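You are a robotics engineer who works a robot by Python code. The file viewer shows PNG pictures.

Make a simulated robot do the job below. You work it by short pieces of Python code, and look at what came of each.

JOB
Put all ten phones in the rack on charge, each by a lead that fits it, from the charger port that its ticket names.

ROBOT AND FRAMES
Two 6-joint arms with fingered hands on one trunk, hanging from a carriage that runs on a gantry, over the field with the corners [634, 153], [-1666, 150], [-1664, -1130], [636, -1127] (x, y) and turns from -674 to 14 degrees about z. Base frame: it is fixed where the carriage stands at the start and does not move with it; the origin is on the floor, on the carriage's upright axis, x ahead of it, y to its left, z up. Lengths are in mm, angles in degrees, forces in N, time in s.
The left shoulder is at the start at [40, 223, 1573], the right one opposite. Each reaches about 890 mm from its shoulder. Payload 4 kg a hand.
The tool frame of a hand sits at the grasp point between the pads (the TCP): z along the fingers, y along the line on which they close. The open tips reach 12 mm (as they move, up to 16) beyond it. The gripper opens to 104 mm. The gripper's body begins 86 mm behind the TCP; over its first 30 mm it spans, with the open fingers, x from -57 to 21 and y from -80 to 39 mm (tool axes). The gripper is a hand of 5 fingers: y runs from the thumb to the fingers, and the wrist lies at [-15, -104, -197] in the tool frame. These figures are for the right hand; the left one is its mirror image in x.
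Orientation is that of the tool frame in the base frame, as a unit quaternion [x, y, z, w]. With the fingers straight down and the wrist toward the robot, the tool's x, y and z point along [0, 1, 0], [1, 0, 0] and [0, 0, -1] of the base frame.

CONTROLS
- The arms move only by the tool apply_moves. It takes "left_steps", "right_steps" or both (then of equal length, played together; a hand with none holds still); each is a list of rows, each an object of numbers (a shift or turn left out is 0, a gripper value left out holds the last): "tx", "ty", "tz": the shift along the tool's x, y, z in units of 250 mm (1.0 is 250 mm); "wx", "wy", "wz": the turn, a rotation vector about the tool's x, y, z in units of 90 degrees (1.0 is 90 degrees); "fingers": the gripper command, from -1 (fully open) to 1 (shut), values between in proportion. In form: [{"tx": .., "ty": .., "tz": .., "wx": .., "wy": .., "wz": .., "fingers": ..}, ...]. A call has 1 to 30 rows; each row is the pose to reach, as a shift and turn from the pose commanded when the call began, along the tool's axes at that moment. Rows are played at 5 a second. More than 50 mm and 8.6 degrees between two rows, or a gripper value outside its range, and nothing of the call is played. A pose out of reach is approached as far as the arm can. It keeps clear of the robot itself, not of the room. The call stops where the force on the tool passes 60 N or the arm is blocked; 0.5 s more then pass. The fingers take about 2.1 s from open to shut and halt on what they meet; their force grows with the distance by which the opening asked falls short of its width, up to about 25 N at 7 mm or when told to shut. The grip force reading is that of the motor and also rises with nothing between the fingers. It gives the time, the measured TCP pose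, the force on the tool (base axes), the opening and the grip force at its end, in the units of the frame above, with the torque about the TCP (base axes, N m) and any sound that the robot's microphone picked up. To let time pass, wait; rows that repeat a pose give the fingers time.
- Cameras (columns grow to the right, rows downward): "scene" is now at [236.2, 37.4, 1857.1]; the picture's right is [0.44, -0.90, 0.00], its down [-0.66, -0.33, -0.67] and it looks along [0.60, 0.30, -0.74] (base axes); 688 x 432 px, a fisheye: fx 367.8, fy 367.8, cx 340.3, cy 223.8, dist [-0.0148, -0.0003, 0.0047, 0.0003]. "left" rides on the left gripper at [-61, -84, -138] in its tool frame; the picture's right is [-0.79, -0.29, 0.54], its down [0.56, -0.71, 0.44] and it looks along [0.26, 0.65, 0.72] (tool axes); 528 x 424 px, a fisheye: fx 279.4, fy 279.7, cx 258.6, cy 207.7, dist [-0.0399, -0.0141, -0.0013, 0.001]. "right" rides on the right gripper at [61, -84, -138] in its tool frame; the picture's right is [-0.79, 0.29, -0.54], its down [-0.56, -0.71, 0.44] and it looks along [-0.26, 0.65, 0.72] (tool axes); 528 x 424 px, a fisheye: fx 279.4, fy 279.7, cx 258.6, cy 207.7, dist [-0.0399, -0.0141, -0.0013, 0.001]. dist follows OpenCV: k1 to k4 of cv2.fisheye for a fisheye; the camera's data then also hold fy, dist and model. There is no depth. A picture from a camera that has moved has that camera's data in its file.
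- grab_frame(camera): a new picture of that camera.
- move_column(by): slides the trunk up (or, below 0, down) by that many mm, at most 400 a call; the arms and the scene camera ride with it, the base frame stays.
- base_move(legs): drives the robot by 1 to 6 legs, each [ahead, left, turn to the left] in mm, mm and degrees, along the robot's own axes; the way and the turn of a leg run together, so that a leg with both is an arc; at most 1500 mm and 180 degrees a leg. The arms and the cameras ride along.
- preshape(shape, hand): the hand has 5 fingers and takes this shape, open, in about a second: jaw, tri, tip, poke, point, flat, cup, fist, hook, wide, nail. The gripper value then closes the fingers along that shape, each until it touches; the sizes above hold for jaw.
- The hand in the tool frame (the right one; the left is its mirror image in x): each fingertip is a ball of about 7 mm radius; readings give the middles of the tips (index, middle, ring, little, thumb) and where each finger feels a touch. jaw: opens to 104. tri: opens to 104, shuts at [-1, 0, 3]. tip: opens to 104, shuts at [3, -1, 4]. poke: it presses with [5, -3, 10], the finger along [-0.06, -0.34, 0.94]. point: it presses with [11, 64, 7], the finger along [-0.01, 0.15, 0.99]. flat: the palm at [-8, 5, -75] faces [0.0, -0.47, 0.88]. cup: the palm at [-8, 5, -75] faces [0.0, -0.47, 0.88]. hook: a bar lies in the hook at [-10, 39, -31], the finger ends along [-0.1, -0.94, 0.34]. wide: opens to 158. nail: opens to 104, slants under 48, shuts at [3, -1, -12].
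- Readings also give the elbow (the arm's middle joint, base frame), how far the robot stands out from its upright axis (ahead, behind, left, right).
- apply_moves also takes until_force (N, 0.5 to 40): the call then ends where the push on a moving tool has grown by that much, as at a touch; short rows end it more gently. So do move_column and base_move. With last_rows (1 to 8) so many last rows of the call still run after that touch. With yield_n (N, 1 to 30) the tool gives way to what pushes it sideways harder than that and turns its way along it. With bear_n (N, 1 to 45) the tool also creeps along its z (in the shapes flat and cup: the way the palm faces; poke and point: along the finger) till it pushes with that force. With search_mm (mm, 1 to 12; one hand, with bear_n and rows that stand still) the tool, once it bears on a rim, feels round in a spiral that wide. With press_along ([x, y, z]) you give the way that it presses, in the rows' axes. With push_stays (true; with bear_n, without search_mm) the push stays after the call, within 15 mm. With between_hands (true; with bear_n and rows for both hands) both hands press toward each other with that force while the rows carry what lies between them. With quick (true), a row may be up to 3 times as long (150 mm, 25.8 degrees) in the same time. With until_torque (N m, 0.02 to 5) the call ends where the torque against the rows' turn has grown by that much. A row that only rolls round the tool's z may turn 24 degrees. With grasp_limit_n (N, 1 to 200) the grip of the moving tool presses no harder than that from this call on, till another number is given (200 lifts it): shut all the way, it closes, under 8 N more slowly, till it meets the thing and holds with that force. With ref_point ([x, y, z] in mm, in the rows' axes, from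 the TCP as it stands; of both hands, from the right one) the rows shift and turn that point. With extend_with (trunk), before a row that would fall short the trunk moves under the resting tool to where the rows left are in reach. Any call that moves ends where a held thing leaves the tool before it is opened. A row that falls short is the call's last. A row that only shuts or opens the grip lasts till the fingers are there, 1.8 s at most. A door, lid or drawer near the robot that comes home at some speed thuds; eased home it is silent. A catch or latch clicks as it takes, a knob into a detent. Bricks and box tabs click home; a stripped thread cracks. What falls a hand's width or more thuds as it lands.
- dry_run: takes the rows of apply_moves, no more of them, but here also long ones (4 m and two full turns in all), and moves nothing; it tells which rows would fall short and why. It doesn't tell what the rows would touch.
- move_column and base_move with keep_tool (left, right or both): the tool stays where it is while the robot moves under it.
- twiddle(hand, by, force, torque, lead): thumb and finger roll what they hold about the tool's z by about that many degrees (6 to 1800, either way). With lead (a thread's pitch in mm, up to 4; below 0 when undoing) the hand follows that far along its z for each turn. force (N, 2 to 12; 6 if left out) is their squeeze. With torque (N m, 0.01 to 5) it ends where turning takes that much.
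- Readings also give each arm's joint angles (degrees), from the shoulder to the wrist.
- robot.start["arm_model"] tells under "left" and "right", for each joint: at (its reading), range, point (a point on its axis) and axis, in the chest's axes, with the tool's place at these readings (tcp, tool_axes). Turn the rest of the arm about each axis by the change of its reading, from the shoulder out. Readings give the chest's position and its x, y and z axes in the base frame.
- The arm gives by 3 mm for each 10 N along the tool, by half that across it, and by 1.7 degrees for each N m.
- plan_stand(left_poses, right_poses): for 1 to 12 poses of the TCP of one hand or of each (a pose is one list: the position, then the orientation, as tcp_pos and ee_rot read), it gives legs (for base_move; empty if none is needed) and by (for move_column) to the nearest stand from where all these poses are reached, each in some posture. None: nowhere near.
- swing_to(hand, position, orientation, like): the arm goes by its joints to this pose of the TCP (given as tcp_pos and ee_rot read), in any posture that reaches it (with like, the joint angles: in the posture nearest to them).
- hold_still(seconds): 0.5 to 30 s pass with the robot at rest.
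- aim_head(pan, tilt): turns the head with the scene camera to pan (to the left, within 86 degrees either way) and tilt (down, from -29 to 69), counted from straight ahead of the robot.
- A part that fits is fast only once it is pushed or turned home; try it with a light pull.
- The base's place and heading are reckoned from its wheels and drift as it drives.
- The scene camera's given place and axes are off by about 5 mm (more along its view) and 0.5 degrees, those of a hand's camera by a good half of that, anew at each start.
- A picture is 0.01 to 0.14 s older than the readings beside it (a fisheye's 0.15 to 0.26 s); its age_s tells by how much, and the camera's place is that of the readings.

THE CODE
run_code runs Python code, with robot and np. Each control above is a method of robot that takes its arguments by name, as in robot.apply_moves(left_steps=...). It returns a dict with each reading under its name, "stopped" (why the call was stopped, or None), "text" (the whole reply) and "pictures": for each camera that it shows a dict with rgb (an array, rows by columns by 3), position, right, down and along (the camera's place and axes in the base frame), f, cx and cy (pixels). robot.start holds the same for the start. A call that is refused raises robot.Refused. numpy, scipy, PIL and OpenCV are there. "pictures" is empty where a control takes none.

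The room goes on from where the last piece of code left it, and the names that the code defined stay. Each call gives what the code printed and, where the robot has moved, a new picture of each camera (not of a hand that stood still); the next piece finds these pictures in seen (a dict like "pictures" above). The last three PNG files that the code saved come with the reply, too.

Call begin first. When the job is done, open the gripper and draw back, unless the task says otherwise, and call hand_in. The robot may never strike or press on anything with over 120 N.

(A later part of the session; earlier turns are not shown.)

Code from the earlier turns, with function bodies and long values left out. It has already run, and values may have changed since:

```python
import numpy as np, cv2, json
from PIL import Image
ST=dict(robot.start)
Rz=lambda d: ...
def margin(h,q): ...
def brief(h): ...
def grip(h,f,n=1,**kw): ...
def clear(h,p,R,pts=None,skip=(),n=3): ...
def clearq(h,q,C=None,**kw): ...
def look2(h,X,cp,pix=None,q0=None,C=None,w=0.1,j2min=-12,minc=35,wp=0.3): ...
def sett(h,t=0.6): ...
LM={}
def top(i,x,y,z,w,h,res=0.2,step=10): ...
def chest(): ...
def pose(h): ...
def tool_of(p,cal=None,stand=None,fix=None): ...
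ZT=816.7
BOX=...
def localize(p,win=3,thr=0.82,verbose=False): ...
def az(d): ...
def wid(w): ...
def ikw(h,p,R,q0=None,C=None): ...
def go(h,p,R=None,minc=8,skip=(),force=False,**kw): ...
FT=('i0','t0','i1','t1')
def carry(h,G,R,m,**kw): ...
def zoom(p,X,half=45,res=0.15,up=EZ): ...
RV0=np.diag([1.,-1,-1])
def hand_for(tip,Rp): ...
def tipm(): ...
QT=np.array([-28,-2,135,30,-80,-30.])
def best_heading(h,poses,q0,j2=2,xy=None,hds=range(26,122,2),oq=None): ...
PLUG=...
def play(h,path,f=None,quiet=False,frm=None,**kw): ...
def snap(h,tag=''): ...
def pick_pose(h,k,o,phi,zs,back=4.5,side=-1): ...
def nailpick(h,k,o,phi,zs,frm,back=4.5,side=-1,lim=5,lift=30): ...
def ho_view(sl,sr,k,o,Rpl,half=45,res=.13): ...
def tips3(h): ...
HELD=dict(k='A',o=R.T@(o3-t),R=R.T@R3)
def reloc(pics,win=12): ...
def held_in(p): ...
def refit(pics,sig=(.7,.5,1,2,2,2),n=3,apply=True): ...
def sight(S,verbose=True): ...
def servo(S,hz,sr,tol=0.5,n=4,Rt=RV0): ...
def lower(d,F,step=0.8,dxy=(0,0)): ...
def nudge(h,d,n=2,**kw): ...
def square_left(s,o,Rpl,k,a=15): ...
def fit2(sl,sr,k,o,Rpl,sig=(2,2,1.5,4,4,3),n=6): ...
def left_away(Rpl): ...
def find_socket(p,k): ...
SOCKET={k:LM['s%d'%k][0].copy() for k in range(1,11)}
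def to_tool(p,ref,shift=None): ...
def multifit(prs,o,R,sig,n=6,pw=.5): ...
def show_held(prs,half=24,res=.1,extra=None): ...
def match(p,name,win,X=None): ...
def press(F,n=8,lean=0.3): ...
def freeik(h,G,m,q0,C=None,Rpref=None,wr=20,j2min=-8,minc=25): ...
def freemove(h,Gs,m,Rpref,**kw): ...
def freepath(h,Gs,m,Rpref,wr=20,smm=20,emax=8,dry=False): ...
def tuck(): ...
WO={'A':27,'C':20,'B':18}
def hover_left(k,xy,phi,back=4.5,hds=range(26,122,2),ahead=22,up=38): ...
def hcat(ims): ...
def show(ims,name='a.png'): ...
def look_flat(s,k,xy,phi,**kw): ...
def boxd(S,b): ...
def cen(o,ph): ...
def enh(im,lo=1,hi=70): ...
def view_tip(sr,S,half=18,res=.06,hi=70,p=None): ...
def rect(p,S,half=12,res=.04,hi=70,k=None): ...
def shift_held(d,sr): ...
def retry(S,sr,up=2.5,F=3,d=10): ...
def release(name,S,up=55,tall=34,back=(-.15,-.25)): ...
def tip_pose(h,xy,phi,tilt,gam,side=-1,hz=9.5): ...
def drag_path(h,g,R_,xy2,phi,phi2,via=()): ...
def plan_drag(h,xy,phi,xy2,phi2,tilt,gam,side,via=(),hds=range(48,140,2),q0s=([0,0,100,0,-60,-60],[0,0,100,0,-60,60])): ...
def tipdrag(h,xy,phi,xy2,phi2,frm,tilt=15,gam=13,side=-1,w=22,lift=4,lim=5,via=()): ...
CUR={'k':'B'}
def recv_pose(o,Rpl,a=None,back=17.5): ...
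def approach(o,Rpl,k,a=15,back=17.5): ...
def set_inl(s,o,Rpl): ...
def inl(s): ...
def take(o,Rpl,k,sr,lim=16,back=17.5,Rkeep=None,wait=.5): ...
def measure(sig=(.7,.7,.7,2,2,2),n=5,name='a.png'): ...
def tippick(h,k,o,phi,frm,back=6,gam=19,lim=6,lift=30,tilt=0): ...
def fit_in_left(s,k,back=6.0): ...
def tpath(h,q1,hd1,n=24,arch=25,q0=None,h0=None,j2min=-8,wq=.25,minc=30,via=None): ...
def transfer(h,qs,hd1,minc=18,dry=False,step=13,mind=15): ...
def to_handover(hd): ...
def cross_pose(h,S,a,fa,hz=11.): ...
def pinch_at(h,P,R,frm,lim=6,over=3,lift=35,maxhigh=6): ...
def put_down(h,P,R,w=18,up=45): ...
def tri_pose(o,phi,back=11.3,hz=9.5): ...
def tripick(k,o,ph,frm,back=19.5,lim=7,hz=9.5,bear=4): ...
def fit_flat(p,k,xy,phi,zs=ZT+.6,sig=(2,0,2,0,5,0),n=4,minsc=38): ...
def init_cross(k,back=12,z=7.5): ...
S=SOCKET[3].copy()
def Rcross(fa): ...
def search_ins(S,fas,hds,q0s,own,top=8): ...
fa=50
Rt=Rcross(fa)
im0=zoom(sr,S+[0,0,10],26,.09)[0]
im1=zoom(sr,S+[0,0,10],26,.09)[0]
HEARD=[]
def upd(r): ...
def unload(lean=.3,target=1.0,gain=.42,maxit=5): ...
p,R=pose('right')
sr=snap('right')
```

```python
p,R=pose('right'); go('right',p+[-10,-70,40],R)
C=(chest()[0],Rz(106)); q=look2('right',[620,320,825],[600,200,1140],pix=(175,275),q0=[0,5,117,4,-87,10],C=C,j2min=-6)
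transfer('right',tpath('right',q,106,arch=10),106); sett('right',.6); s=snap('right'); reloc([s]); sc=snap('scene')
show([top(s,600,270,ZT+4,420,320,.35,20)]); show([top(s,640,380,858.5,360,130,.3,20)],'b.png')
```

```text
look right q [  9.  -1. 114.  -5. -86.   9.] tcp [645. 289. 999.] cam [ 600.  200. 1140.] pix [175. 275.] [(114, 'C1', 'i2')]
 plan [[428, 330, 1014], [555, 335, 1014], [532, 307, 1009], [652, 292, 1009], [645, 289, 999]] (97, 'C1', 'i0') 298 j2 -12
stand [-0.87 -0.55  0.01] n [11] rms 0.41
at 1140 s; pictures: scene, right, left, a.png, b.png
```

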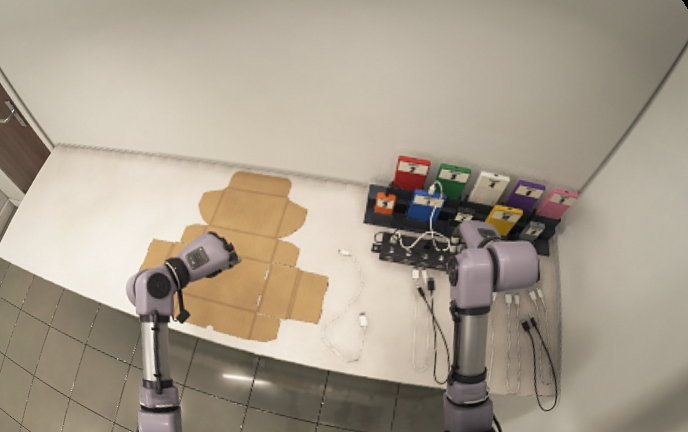

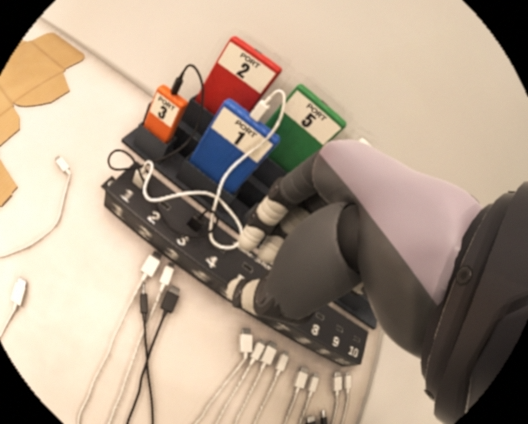

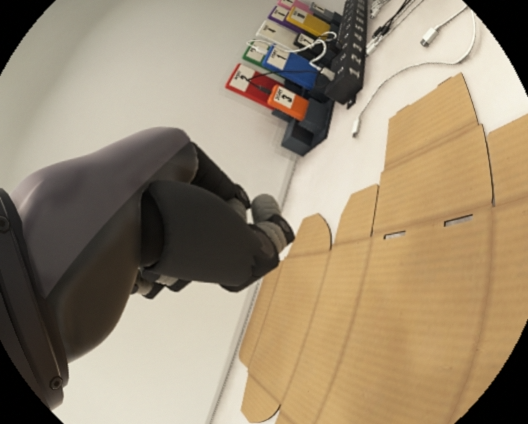

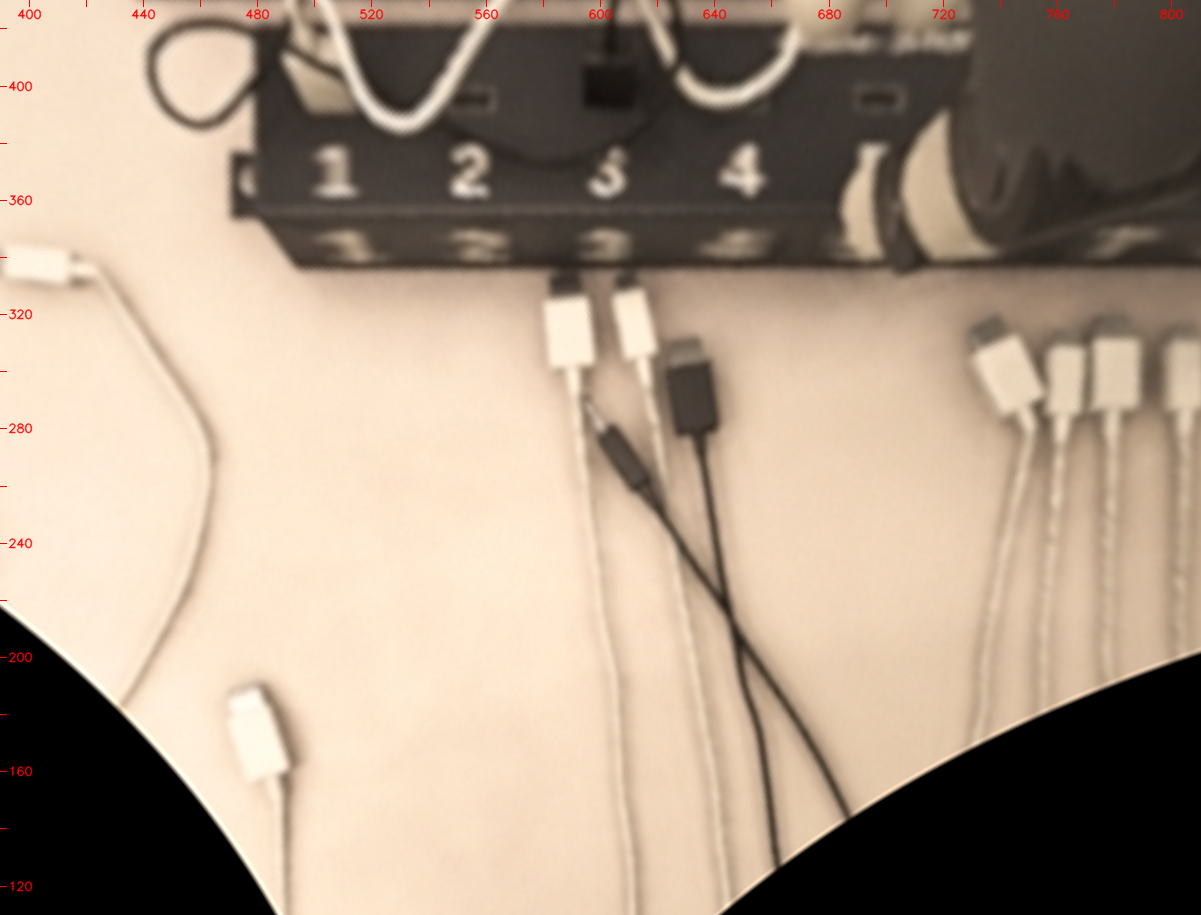

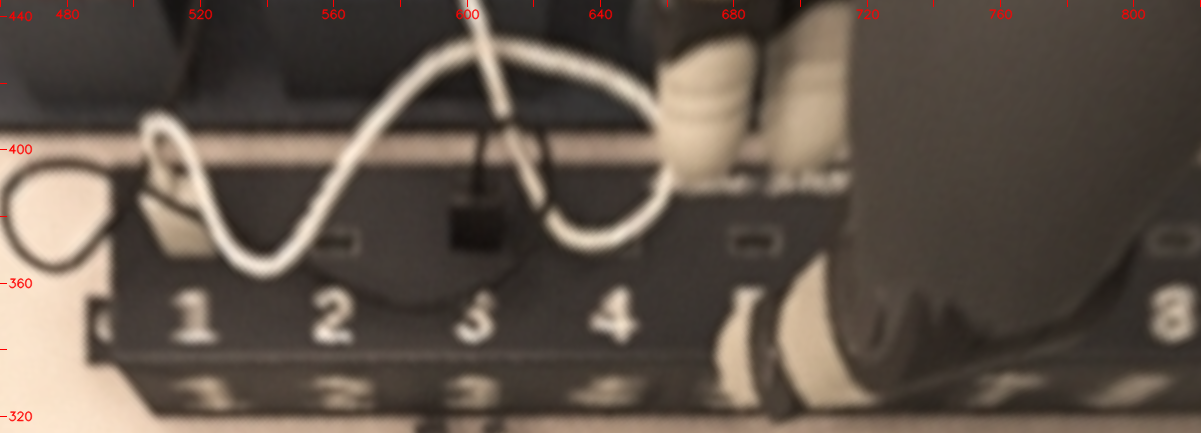

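```python
def hover_left(k,xy,phi,back=4.5,hds=range(48,122,2),ahead=22,up=38):
    o=np.r_[np.array(xy,float)+az(phi)[:2]*11.25,0.]; Pp,Rp=pick_pose('left',k,o,phi,ZT,back); Ph=Pp+az(phi)*ahead+[0,0,up]; bb=None
    for q6 in(-50,40):
        b=best_heading('left',[(Pp,Rp),(Ph,Rp)],[10,0,80,0,-60,q6],j2=1,oq=QT,hds=hds)
        if b and (bb is None or b[0]<bb[0]): bb=b
    print(' heading',bb,clear('left',Pp,Rp,skip=FT),clear('left',Ph,Rp))
    if ST['left_shape']!='nail': upd(robot.preshape(shape='nail',hand='left'))
    grip('left',wid(WO[k]),2,grasp_limit_n=5)
    C=(chest()[0],Rz(bb[1])); qh,e=ikw('left',Ph+[0,0,45],Rp,bb[2],C)
    transfer('left',tpath('left',qh,bb[1],arch=20),bb[1],minc=22,step=25)
    go('left',Ph,Rp,minc=5); sett('left',.6); s=snap('left'); reloc([s,snap('right')]); return s
tuck(); k='A'; CUR['k']=k; xy=(481,172)
s=hover_left(k,xy,104); o,ph,R2=look_flat(s,k,xy,104,sig=(3,0,3,0,6,0))
```

```text
heading (np.float64(4.325187143309051), 70, array([ -3.,   2., 105.,  28., -75., -44.])) [(18, 'table', 'm'), (86, 'chg', 'l'), (122, 'A1', 'l')] [(20, 'table', 'i0'), (73, 'chg', 'l'), (103, 'A1', 'l')]
 plan [[166, 174, 940], [321, 263, 940], [322, 186, 919], [473, 225, 919], [473, 204, 894]] (65, 'table', 'i0') 316 j2 3
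stand [ 0.67 -0.41  0.04] n [5, 8] rms 0.23
 flat A [477.18 181.1  821.2 ] 108.1 [ 0.72 -1.47  4.08] [92.3 92.2 86.5 35.8]
at 1156 s; pictures: scene, right, left, a.png
```

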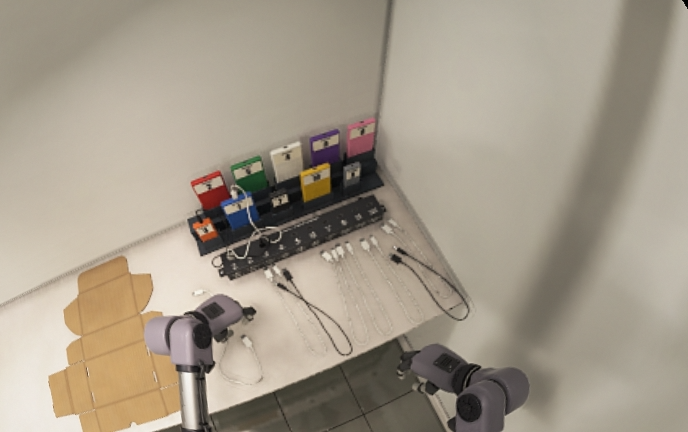

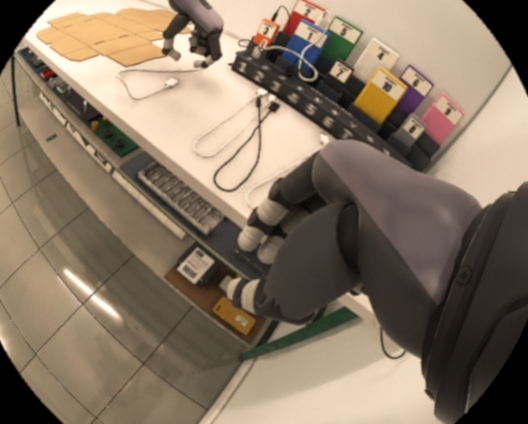

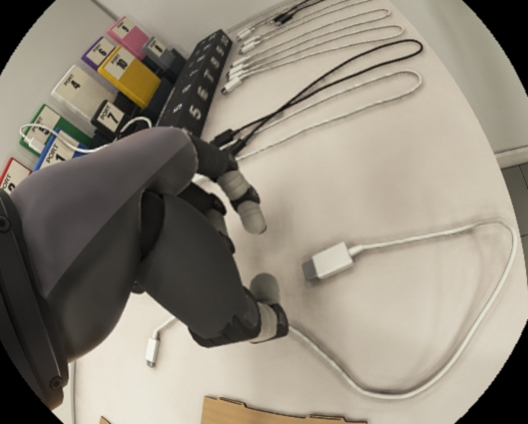

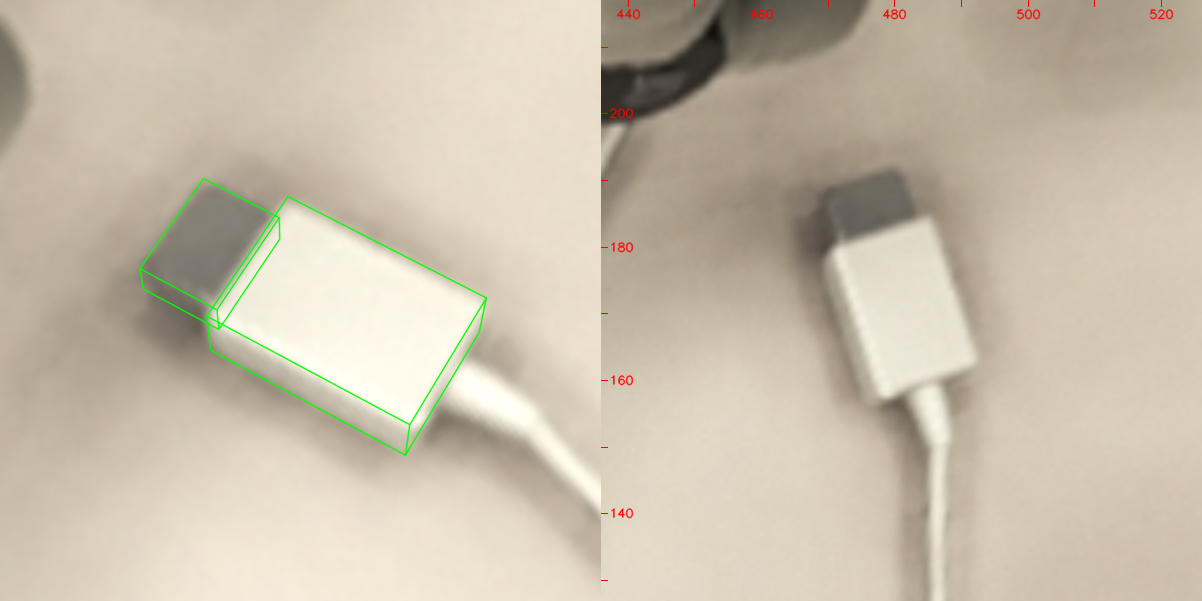

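```python
def pickA_to_right(o,ph,s,hd):
    k='A'; CUR['k']=k
    s1,s2,s3=nailpick('left',k,o,ph,ZT,tool_of(s),back=4.5)
    if ST['left_grip_width']<8 or not ST['left_touch'] or ST['left_touch'][0] is None: show([zoom(x,tool_of(x)[0],35,.15)[0] for x in(s1,s2,s3)]); raise Exception('no plug')
    s=to_handover(hd); o,Rpl=fit_in_left(s,k); s,o,Rpl=square_left(s,o,Rpl,k); set_inl(s,o,Rpl)
    sl,sr=approach(o,Rpl,k); o,Rpl=inl(sl); o2,R2=fit2(sl,sr,k,o,Rpl); Image.fromarray(ho_view(sl,sr,k,o2,R2,36,.14)).save('b.png'); d=Rpl.T@(o2-o); print(d)
    if np.abs(d).max()>3 or ST['right_touch'] is not None: raise Exception('check')
    take(o2,R2,k,sr,lim=20,wait=3); return R2
R2=pickA_to_right(o,ph,s,97)
```

```text
down [1.1  1.86 1.82] True [None, [-6.5, -16.8, -4.8]]
 shut 11.6 4.5 ([[-6.9, 10.4, -12.3], [-1.4, -15.9, -14.6]], [[-6.0, 6.7, -9.3], [-1.4, -9.2, -12.7]]) []
 lift 11.1 5.1 ([[-6.9, 10.4, -12.3], [-1.1, -16.1, -12.6]], [[-6.2, 5.6, -12.7], [-1.8, -9.9, -12.9]])
 plan [[518, 201, 923], [444, 194, 923], [523, 225, 978], [446, 218, 978], [527, 247, 1010], [446, 241, 1010], [487, 257, 1019]] (47, 'table', 'wrist') 156 j2 -7
left: p=[ 486.03  256.75 1019.9 ] F=[0.2, 0.4, 0.4] w=11.2 gf=5.0 q=[   4.4   -7.2   79.3  126.4  -59.7 -148.7] stop=None ([[-7.0, 11.5, -11.7], [-1.1, -16.1, -12.6]], [[-5.5, 5.6, -12.2], [-1.4, -9.8, -12.8]])
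stand [-0.53  0.15  0.12] n [8, 5] rms 0.24
 inleft [ 0.68 -0.25 -3.45 -0.25 -3.62 -1.45] [74.9 53.4 49.5 47.2]
 square [   4.   -8.   79.  129.  -57. -147.   -7.   -7.   93.  126.  -26.  -30.] [-2.04  7.05  6.42]
 approach [ -7.  -7.  93. 126. -26. -30.] 0.1 (54, 'table', 'wrist') 46 2
 fix [-0.07 -0.38  0.04 -0.02  0.06 -0.02] [ 0.31  0.18  1.36  0.08 -0.1  -0.05]
 off [-0.7   0.44 -0.17] None ([[-7.0, 11.5, -11.7], [-1.1, -16.1, -12.6]], [[-4.6, 6.0, -11.7], [-1.1, -10.4, -12.4]])
 fit2 [-0.24  0.19 -0.36  0.78 -1.17 -2.49] [114.1 111.7 108.3 102.2]
[-0.41  0.08 -0.37]
 closed 0.1 8.1 ([[5.6, 8.9, 5.2], [-9.2, 8.2, 5.2], [0.3, -9.5, 2.9]], [[6.5, 4.4, 4.7], [-9.7, 3.5, 5.1], [-0.8, -3.5, 3.1]])
 held 0.1 19.8 ([[6.7, 7.6, 4.7], [-10.5, 6.5, 4.2], [0.4, -8.7, 2.5]], [[6.7, 4.5, 3.6], [-10.6, 3.0, 3.3], [-1.7, -5.1, 3.1]])
 fit2 [0.72 0.69 0.8  2.84 2.08 3.34] [94.6 94.4 94.4 94.2]
 HELD [ 2.44 -0.9  21.62] [0.22 0.05 0.97] [-0.97 -0.06  0.22] tip [ 4.44 -0.47 30.39]
at 1195 s; pictures: scene, right, left, b.png, a.png
```

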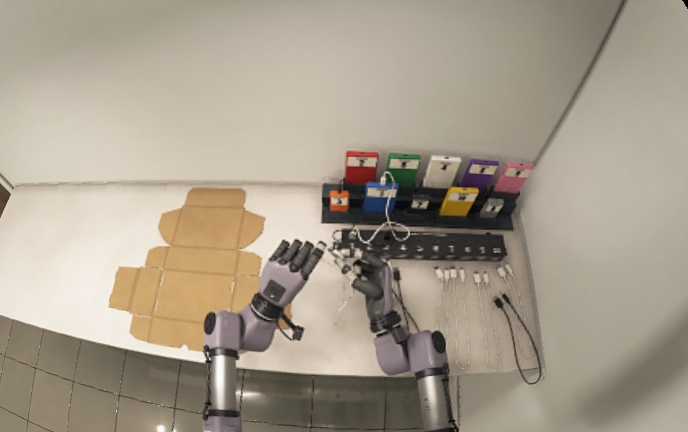

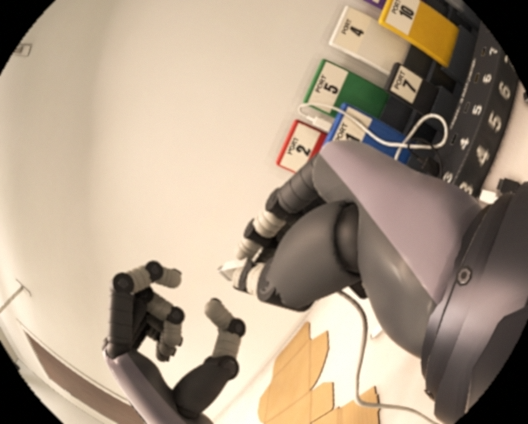

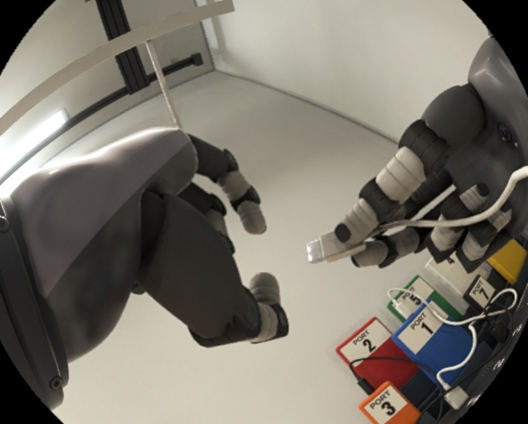

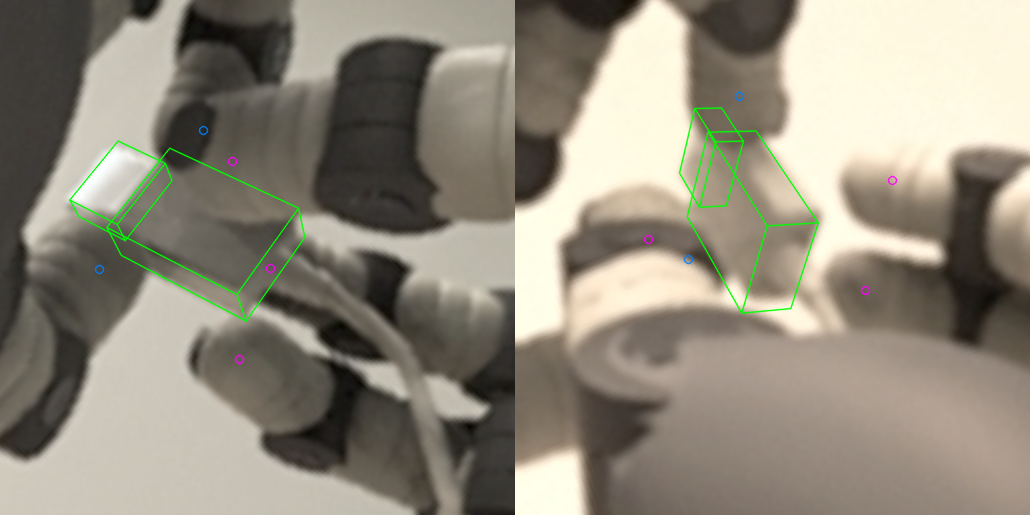

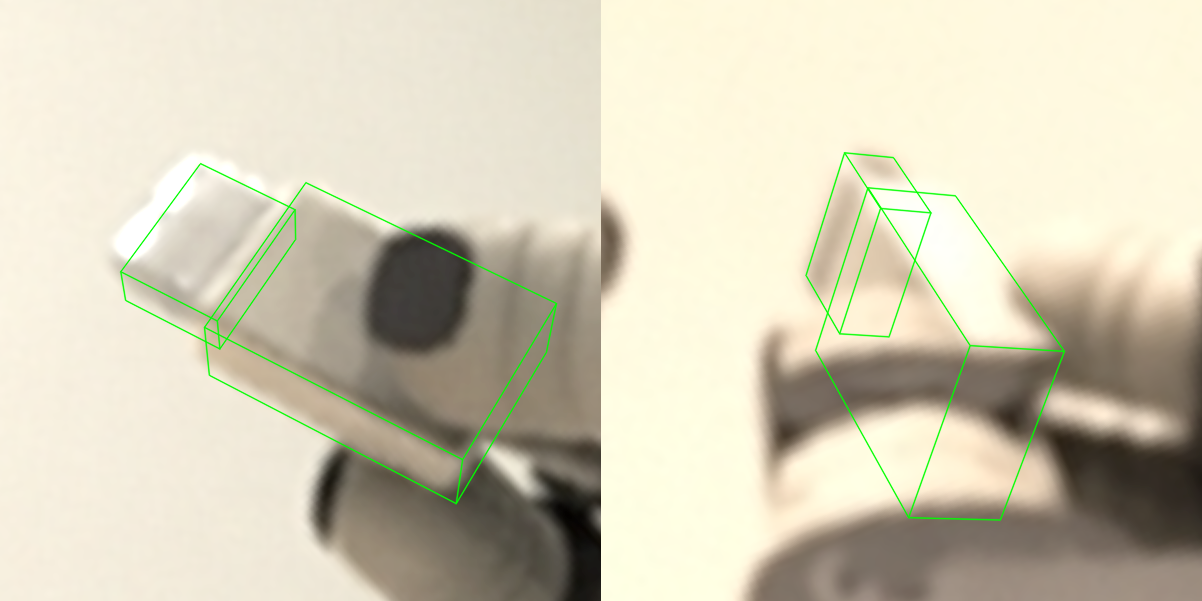

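```python
def deliver(S,up=60,front=55,Rt=RV0,j2=0,dry=False,hds=range(56,142,2),hz=22):
    pn,Rn=hand_for(S,Rt); pre=np.array([S[0],min(S[1]-front,320+(S[2]>900)*70),max(S[2]+up,950)])
    pp,_=hand_for(pre,Rt); b=best_heading('right',[(pn,Rn),(pp,Rn)],[10,0,80,0,-60,0],j2=j2,hds=hds); print(' heading',b)
    transfer('right',tpath('right',ikw('right',pp,Rn,b[2],(chest()[0],Rz(b[1])))[0],b[1],arch=0),b[1],dry=dry)
    if dry: return
    sett('right',.6); s=snap('right'); reloc([s])
    carry('right',S+[0,-6,hz+22],Rn,tipm(),minc=3); carry('right',S+[0,0,hz],Rn,tipm(),minc=0); sr,e=sight(S); print(brief('right'),tips3('right')); return sr
left_away(R2); S=LM['p2'][0].copy(); sr=deliver(S); refit([sr],apply=False)
show([show_held([(sr,sr)],34,.11,[S]),zoom(sr,S,70,.22)[0]])
```

```text
heading (np.float64(7.120105644395128), 124, array([  9.,   1., 107., -25., -90.,  20.]))
 plan [[547, 261, 1011], [464, 258, 1011], [568, 284, 997], [482, 284, 997], [592, 305, 986], [502, 309, 986], [558, 319, 981]] (57, 'table', 'wrist') 192 j2 -7
stand [-2.41 -0.26  0.07] n [8] rms 0.52
 tip-socket [ 0.33 -2.35 19.98] tilt [ 0.01 -0.16 -0.03]
right: p=[558.17 372.34 909.36] F=[0.0, 0.1, -0.2] w=0.1 gf=19.9 q=[ 12.5   5.5  88.3 -21.8 -76.   26.6] stop=None ([[6.7, 7.6, 4.7], [-10.5, 6.5, 4.2], [0.4, -8.7, 2.5]], [[5.7, 4.3, 4.2], [-9.9, 1.2, 4.4], [-1.3, -3.9, 3.9]])
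 refit [ 0.24  0.15 -0.03 -0.82 -0.23 -0.31] [np.float64(42.9), np.float64(42.9), np.float64(42.6)]
at 1213 s; pictures: scene, right, left, a.png
```

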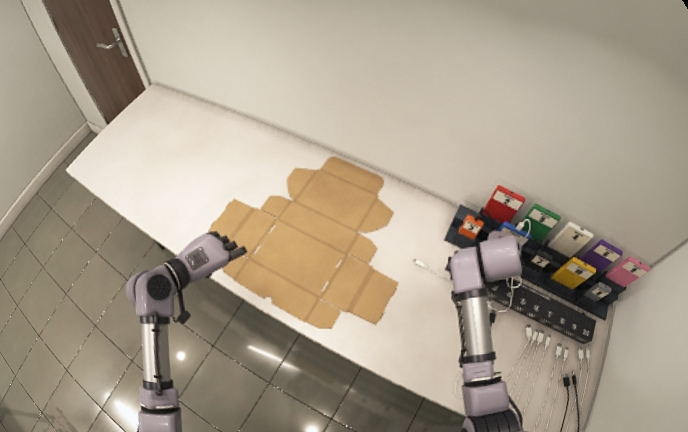

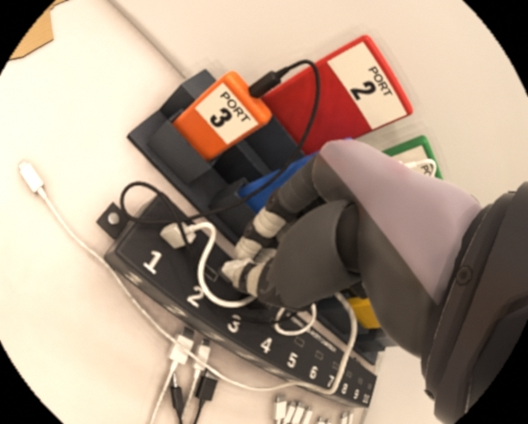

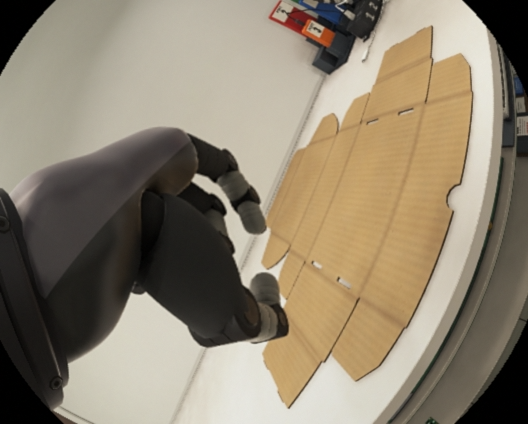

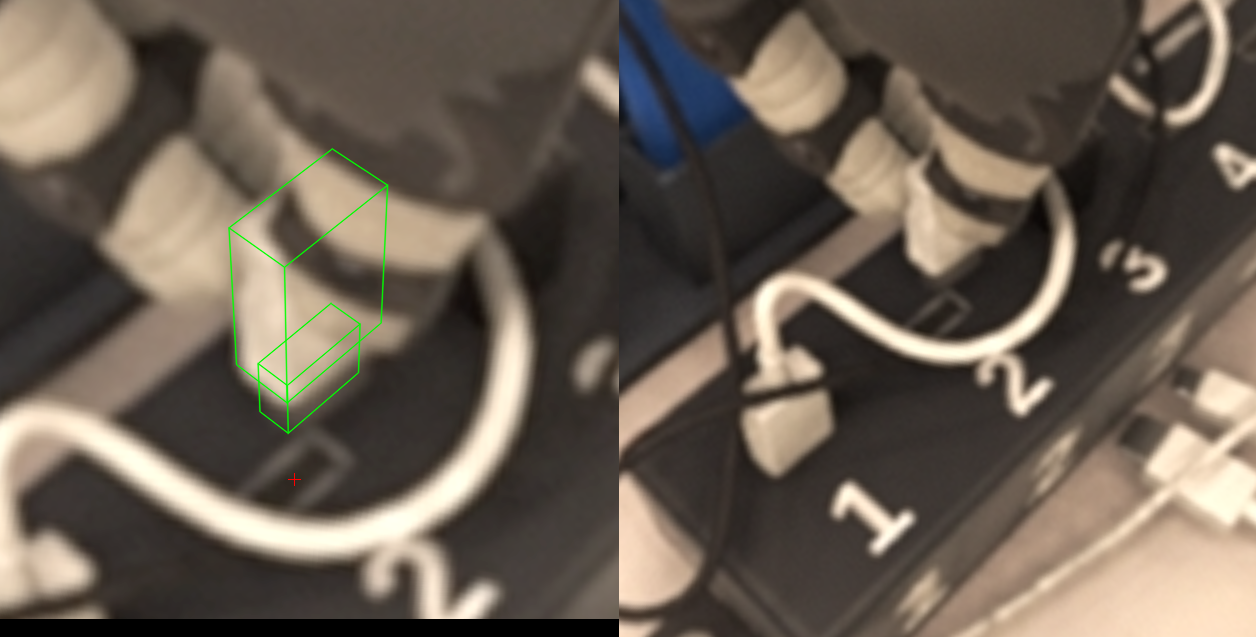

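```python
sr,e=sight(S); refit([sr]); sr=servo(S,3,sr,tol=.5,n=3); im0=view_tip(sr,S,hi=90)
lower(11,3); sr,e=sight(S); print(tips3('right')); Image.fromarray(np.vstack([im0,view_tip(sr,S,hi=90)])).save('a.png')
```

```text
tip-socket [ 0.35 -2.22 20.13] tilt [ 0.02 -0.15 -0.03]
 refit [ 0.25  0.17 -0.02 -0.83 -0.32 -0.28] [np.float64(41.9), np.float64(41.9), np.float64(41.8)]
 tip-socket [ 0.96 -0.54  3.53] tilt [-0.13 -0.01  0.23]
 tip-socket [-0.39 -0.05  2.48] tilt [-0.06 -0.03 -0.29]
 lower [-3.1  -0.31 -1.2 ] F [-0.3, -0.6, 0.8] ['stopped in row 7 (right hand): the force on the tool changed by as much as was asked; the '] {}
 tip-socket [-0.75  1.2   0.07] tilt [-0.06 -0.05 -0.26]
([[6.7, 7.6, 4.7], [-10.5, 6.5, 4.2], [0.4, -8.7, 2.5]], [[5.6, 4.3, 3.6], [-8.9, 3.2, 3.9], [-1.1, -3.6, 3.2]])
at 1218 s; pictures: scene, right, a.png
```

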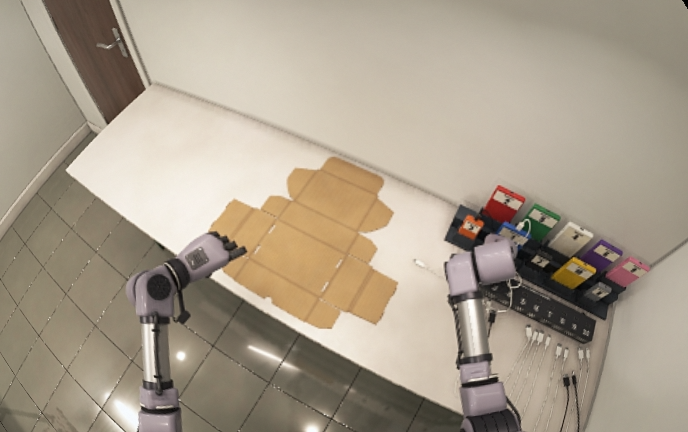

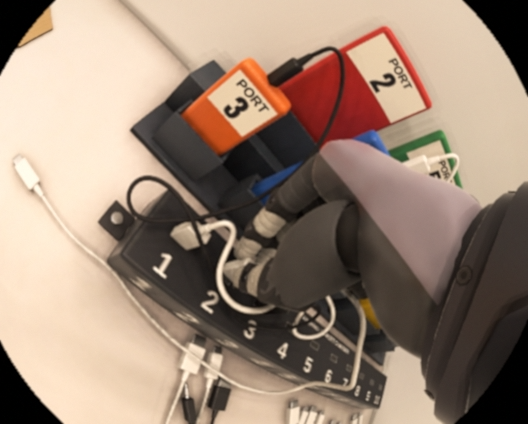

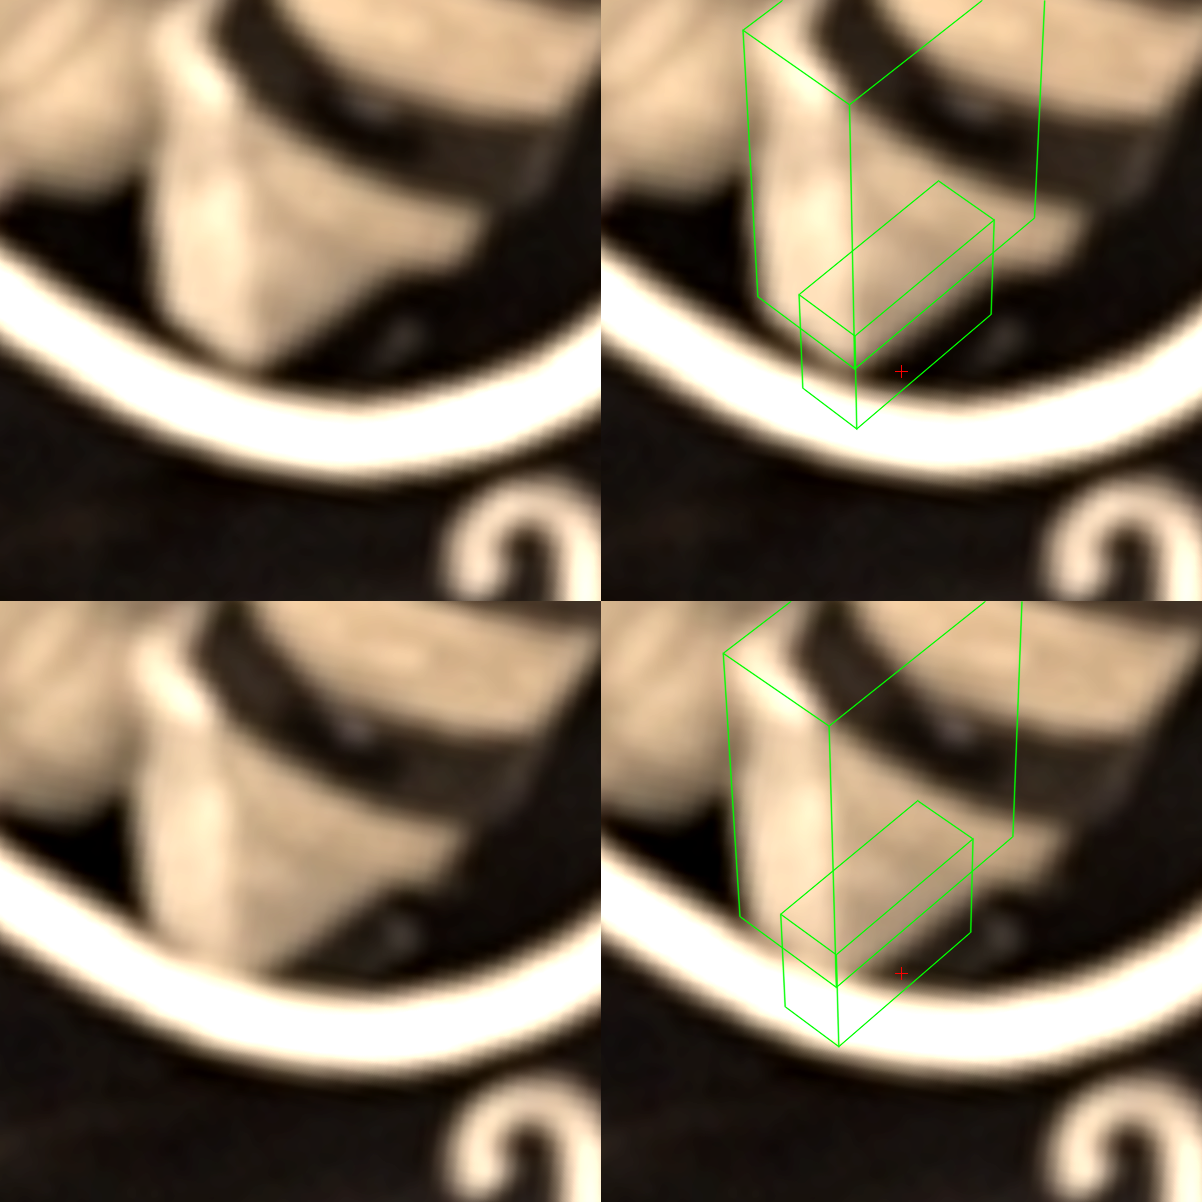

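```python
def center(S,sr,tol=.6,n=4,gain=.9,depth=-1.5):
    for i in range(n):
        o_,Rp_=held_in(sr); e=o_+Rp_[:,2]*PLUG[HELD['k']]['shell'][2]-S
        if np.hypot(*e[:2])<tol or e[2]<depth: break
        nudge('right',np.r_[-e[:2]*gain,0],n=1); sr,e=sight(S)
    return sr,e
sr,e=center(S,sr); print(ST['right_contact_force'])
if np.hypot(*e[:2])<.9 or e[2]<-1.5:
    grip('right',1,2,grasp_limit_n=22); r=press(18); sr,e=sight(S); print(tips3('right'),ST['right_contact_force'])
show([view_tip(sr,S,hi=90)])
```

```text
tip-socket [-0.37  0.6   0.29] tilt [-0.09  0.02 -0.28]
 tip-socket [ 0.17 -0.21  0.44] tilt [-0.03  0.06 -0.25]
[-0.4, 1.8, -0.8]
 !! heard snap at 1222.7
 press 18 [-0.27 -0.04 -7.4 ] F [-3.1, 0.2, 14.9] ['heard: snap']
 tip-socket [ 0.67  0.56 -7.79] tilt [ 0.61  0.19 -0.18]
([[5.9, 8.1, 4.0], [-10.0, 7.2, 4.0], [-1.6, -8.8, 2.8]], [[6.1, 3.5, 4.1], [-10.6, 2.7, 3.6], [-0.8, -4.3, 3.4]]) [-2.1, 1.1, 15.2]
at 1223 s; pictures: scene, right, a.png
```

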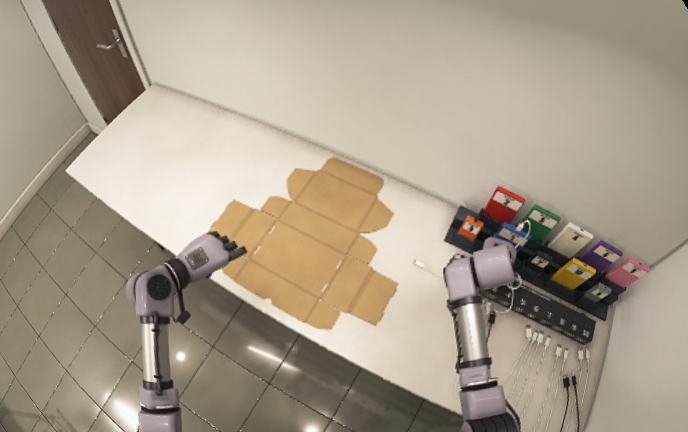

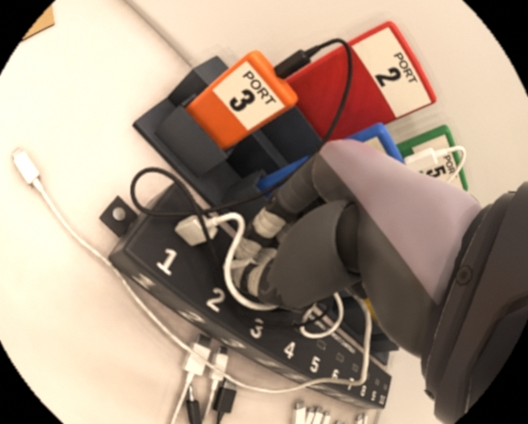

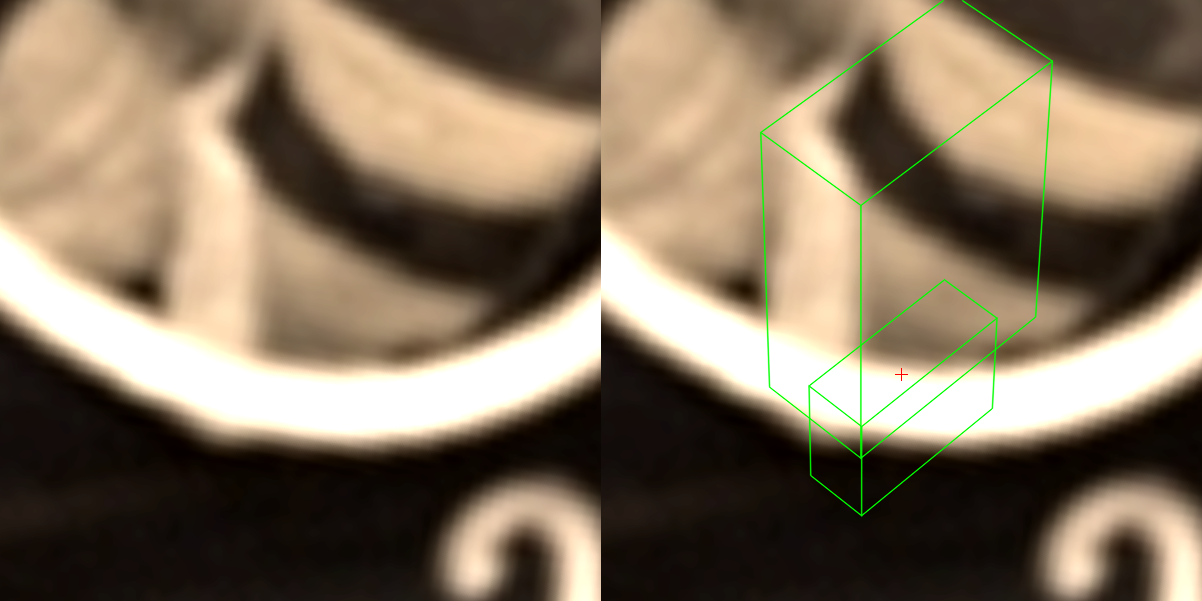

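```python
def release(name,S,up=55,tall=34,back=(-.15,-.25),lean=.25):
    unload(lean,target=2.,gain=.45,maxit=3)
    grip('right',wid(19),3); sett('right',.5); p,R=pose('right')
    play('right',[(p+[back[0]*max(0,d-25),back[1]*max(0,d-25),d],R) for d in(6,15,28,42,up)],until_force=5); sett('right',.5)
    BOX[name]=[[S[0]-8,S[1]-4,S[2]],[S[0]+8,S[1]+4,S[2]+tall]]; s=snap('right'); localize(s,3); print(brief('right'),ST['right_touch']); return s
r=press(21,n=4); sr,e=sight(S); s0=release('A2',S)
p,R=pose('right'); go('right',p+[-20,-70,35],R); sett('right',.5); s=snap('right'); localize(s,4)
show([zoom(s0,S+[0,0,15],40,.13)[0],top(s,520,310,ZT+4,340,200,.33,20)])
```

```text
press 21 [ 1.    1.   -1.31] F [-2.8, 0.3, 20.6] []
 tip-socket [ 0.3   0.61 -8.69] tilt [ 0.81  0.24 -0.15]
 unloaded [-4.2  4.5  1.1] 2
right: p=[554.6  365.36 934.39] F=[-0.8, 0.1, -0.3] w=20.2 gf=0.0 q=[ 12.3   4.6  93.1 -23.  -79.8  25.3] stop=None None
at 1235 s; pictures: scene, right, a.png
```

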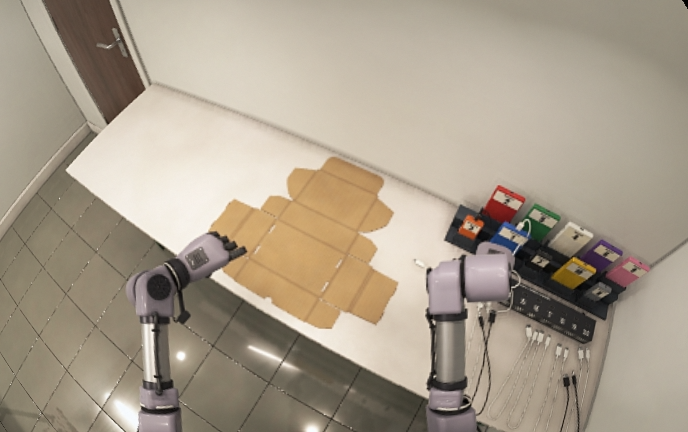

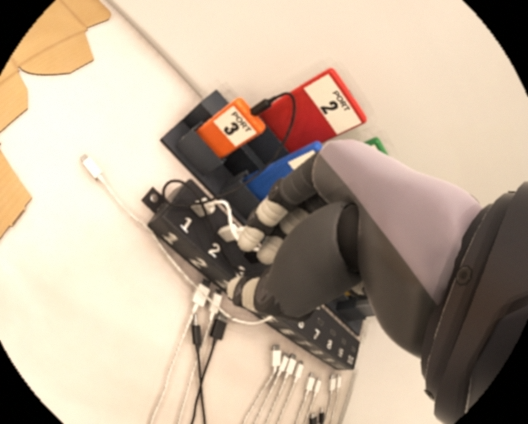

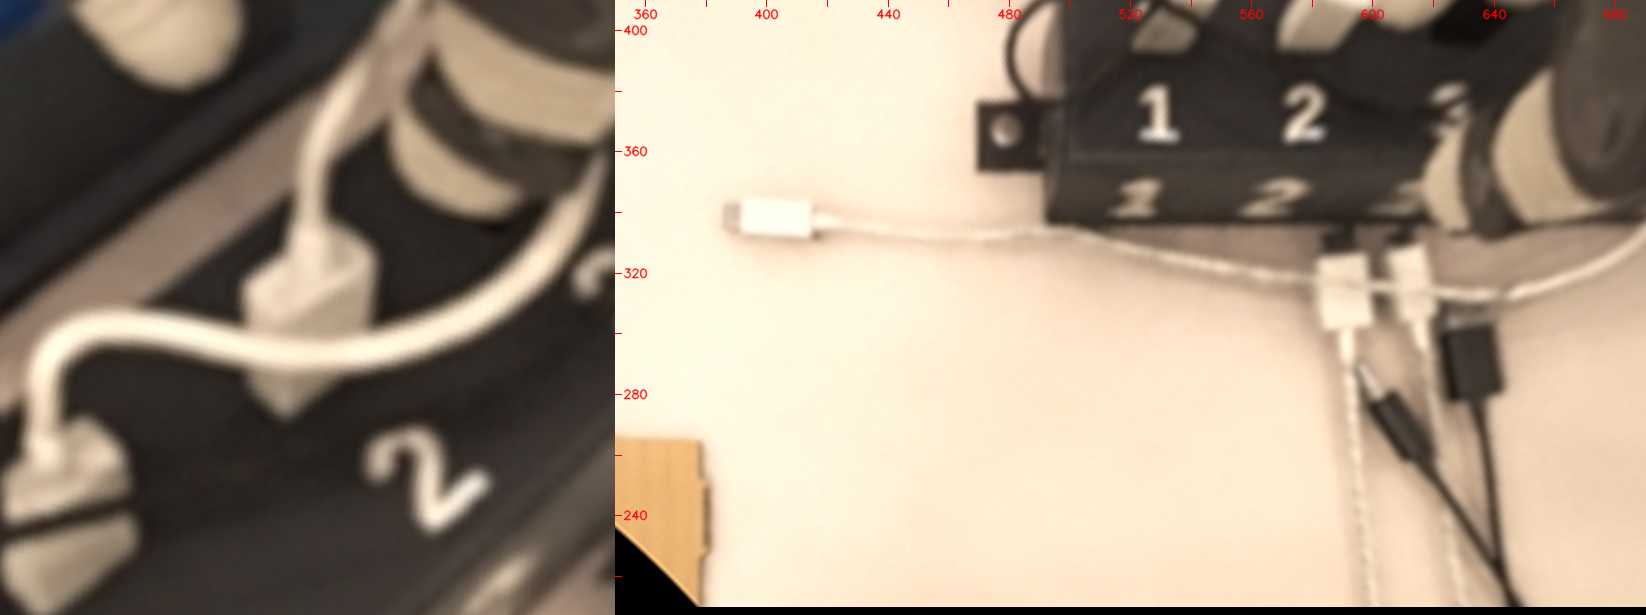

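```python
k='C'; o,ph,R2=fit_flat(s,k,(403,338),177,minsc=20); P,R=tri_pose(o,ph,20); print(clear('right',P,R,skip=FT))
print(best_heading('right',[(P,R),(P+[0,0,60],R)],[10,0,90,0,-70,20],j2=2,hds=range(100,150,2)))
HELD.update(k='C',R=np.array([[0,0,1.],[0,-1,0],[1,0,0]])@np.array([[0,1,0],[-1,0,0],[0,0,1.]]),o=np.array([18.4,0,7.])); print(HELD['R'],np.linalg.det(HELD['R']))
def Rflat(sgn=1): return np.array([[sgn,0,0],[0,-sgn,0],[0,0,-1.]])
for sg in(1,-1):
    P,R=hand_for(SOCKET[2],Rflat(sg)); print(sg,R[:,2],R[:,1])
```

```text
flat C [392.06 337.19 820.65] 178.4 [ 1.11 -0.37  1.41] [33.7 33.7 33.6 30.3]
[(17, 'chg', 'l'), (37, 'A1', 'l'), (37, 'table', 'm')]
(np.float64(0.41714290884402594), 136, array([  7.,   2.,  90., -26., -73.,  50.]))
[[0. 0. 1.]
 [1. 0. 0.]
 [0. 1. 0.]] 1.0
1 [ 0. -1.  0.] [1. 0. 0.]
-1 [0. 1. 0.] [-1.  0.  0.]
at 1235 s; pictures: none, as the robot has not moved
```

```python
def held_nom(k,side,a=90):
    ar=np.radians(a); z=np.array([side*np.sin(ar),0,np.cos(ar)]); x=np.array([0,1.,0]); return dict(k=k,R=np.array([x,np.cross(z,x),z]).T,o=np.array([-1.6,0,7.])+z*20)
def fwd_Rt():
    return max([Rflat(1),Rflat(-1)],key=lambda Rt:hand_for(np.zeros(3),Rt)[1][1,2])
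Q0S=[[15,6,51,-105,-51,32],[10,5,80,30,-30,-100],[20,5,60,70,-50,-150],[20,5,60,-100,-60,-140],[20,5,70,110,60,-25],[20,5,60,-50,45,-40],[20,5,60,70,40,40]]
def search_ins(S,Rts,hds,own,q0s=Q0S,top=4,xy=None,depth=None,ignore=()):
    out=[]; c=chest()[0].copy()
    if xy is not None: c[:2]=xy
    for j,Rt in enumerate(Rts):
        P,R=hand_for(S-[0,0,PLUG[HELD['k']]['shell'][2]],Rt); fw=R[:,2]*[1,1,0]; P2=P+[0,0,45]-fw*30
        for hd in hds:
            C=(c,Rz(hd)); seen_=[]
            for q0 in q0s:
                q,e=ikw('right',P,R,q0,C)
                if e>1 or any(np.abs(q-x).max()<3 for x in seen_): continue
                seen_.append(q); q2,e2=ikw('right',P2,R,q,C); cl=[c_ for c_ in clearq('right',q,C,skip=FT,n=6) if c_[1] not in own and c_[1] not in ignore][0]
                if e2>1 or min(q[1],q2[1])<-8 or min(margin('right',q),margin('right',q2))<8 or min(abs(q[4]),abs(q2[4]))<15 or min(q[2],q2[2])<22: continue
                out.append((abs(q[1]-5)*.5+max(0,35-cl[0])+max(0,35-abs(q[4]))+max(0,45-q[2])*.5,j,hd,np.round(q),cl))
    out.sort(key=lambda a:a[0]); [print('    ',int(x[0]),*x[1:]) for x in out[:top]]; return out
for key in(2,5,4,6,9,10):
    for side in(1,-1):
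        HELD.update(held_nom('C',side,85)); print(key,side); search_ins(SOCKET[key],[fwd_Rt()],range(60,140,8),('backrow','ph%d'%key),top=2)
```

```text
2 1
     36 0 108 [  21.    3.   82.   52.  -26. -134.] (8, 'C1', 't2')
     39 0 100 [ 30.  -3.  49. -79.  26. -14.] (8, 'C1', 't2')
2 -1
     29 0 124 [ 24.   3.  76. 101.  71. -15.] (6, 'C1', 'r')
     33 0 132 [ 17.  14.  84. 110.  79. -16.] (6, 'C1', 'r')
5 1
     35 0 92 [  32.   -1.   68.   69.  -37. -155.] (3, 'C1', 'i2')
     36 0 100 [  25.    7.   78.   68.  -33. -146.] (2, 'C1', 'i2')
5 -1
     18 0 116 [ 21.   6.  80. 106.  64. -18.] (17, 'C1', 't2')
     22 0 108 [ 27.  -4.  71.  97.  57. -15.] (17, 'C1', 't2')
4 1
     2 0 92 [  33.   11.   66.   83.  -41. -159.] (52, 'ph10', 't2')
     5 0 92 [ 36.   9.  38. -71.  43. -16.] (52, 'ph10', 't2')
4 -1
     28 0 108 [ 21.   9.  79. 111.  55. -19.] (8, 'ph10', 'l')
     29 0 100 [ 28.  -1.  70. 102.  49. -17.] (8, 'ph10', 'l')
6 1
     54 0 100 [ 29.  26.  39. -56.  49. -16.] (-6, 'side', 'wrist')
     55 0 108 [ 17.  36.  50. -42.  43. -17.] (-5, 'side', 'wrist')
6 -1
     12 0 92 [ 32.   2.  63. 104.  39. -16.] (24, 'ph10', 'lt')
     14 0 100 [ 25.  11.  73. 114.  45. -19.] (24, 'ph10', 'lt')
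9 1
     130 0 116 [  7.  50.  38. -19.  55. -26.] (-70, 'side', 'wrist')
     132 0 108 [ 27.  41.  25. -40.  61. -23.] (-70, 'side', 'wrist')
9 -1
     25 0 92 [ 33.  12.  59. 113.  34. -15.] (15, 'side', 'i2')
     27 0 84 [43.  2. 43. 94. 29. -4.] (15, 'side', 'i2')
10 1
     4 0 92 [ 26.  14.  44. -64.  47. -19.] (43, 'side', 'wrist')
     7 0 84 [ 35.   6.  31. -70.  51. -24.] (43, 'side', 'wrist')
10 -1
     0 0 100 [ 17.   4.  79. 104.  47. -14.] (61, 'ph8', 'l')
     4 0 108 [ 10.  14.  86. 113.  55. -13.] (61, 'ph8', 'l')
at 1235 s; pictures: none, as the robot has not moved
```

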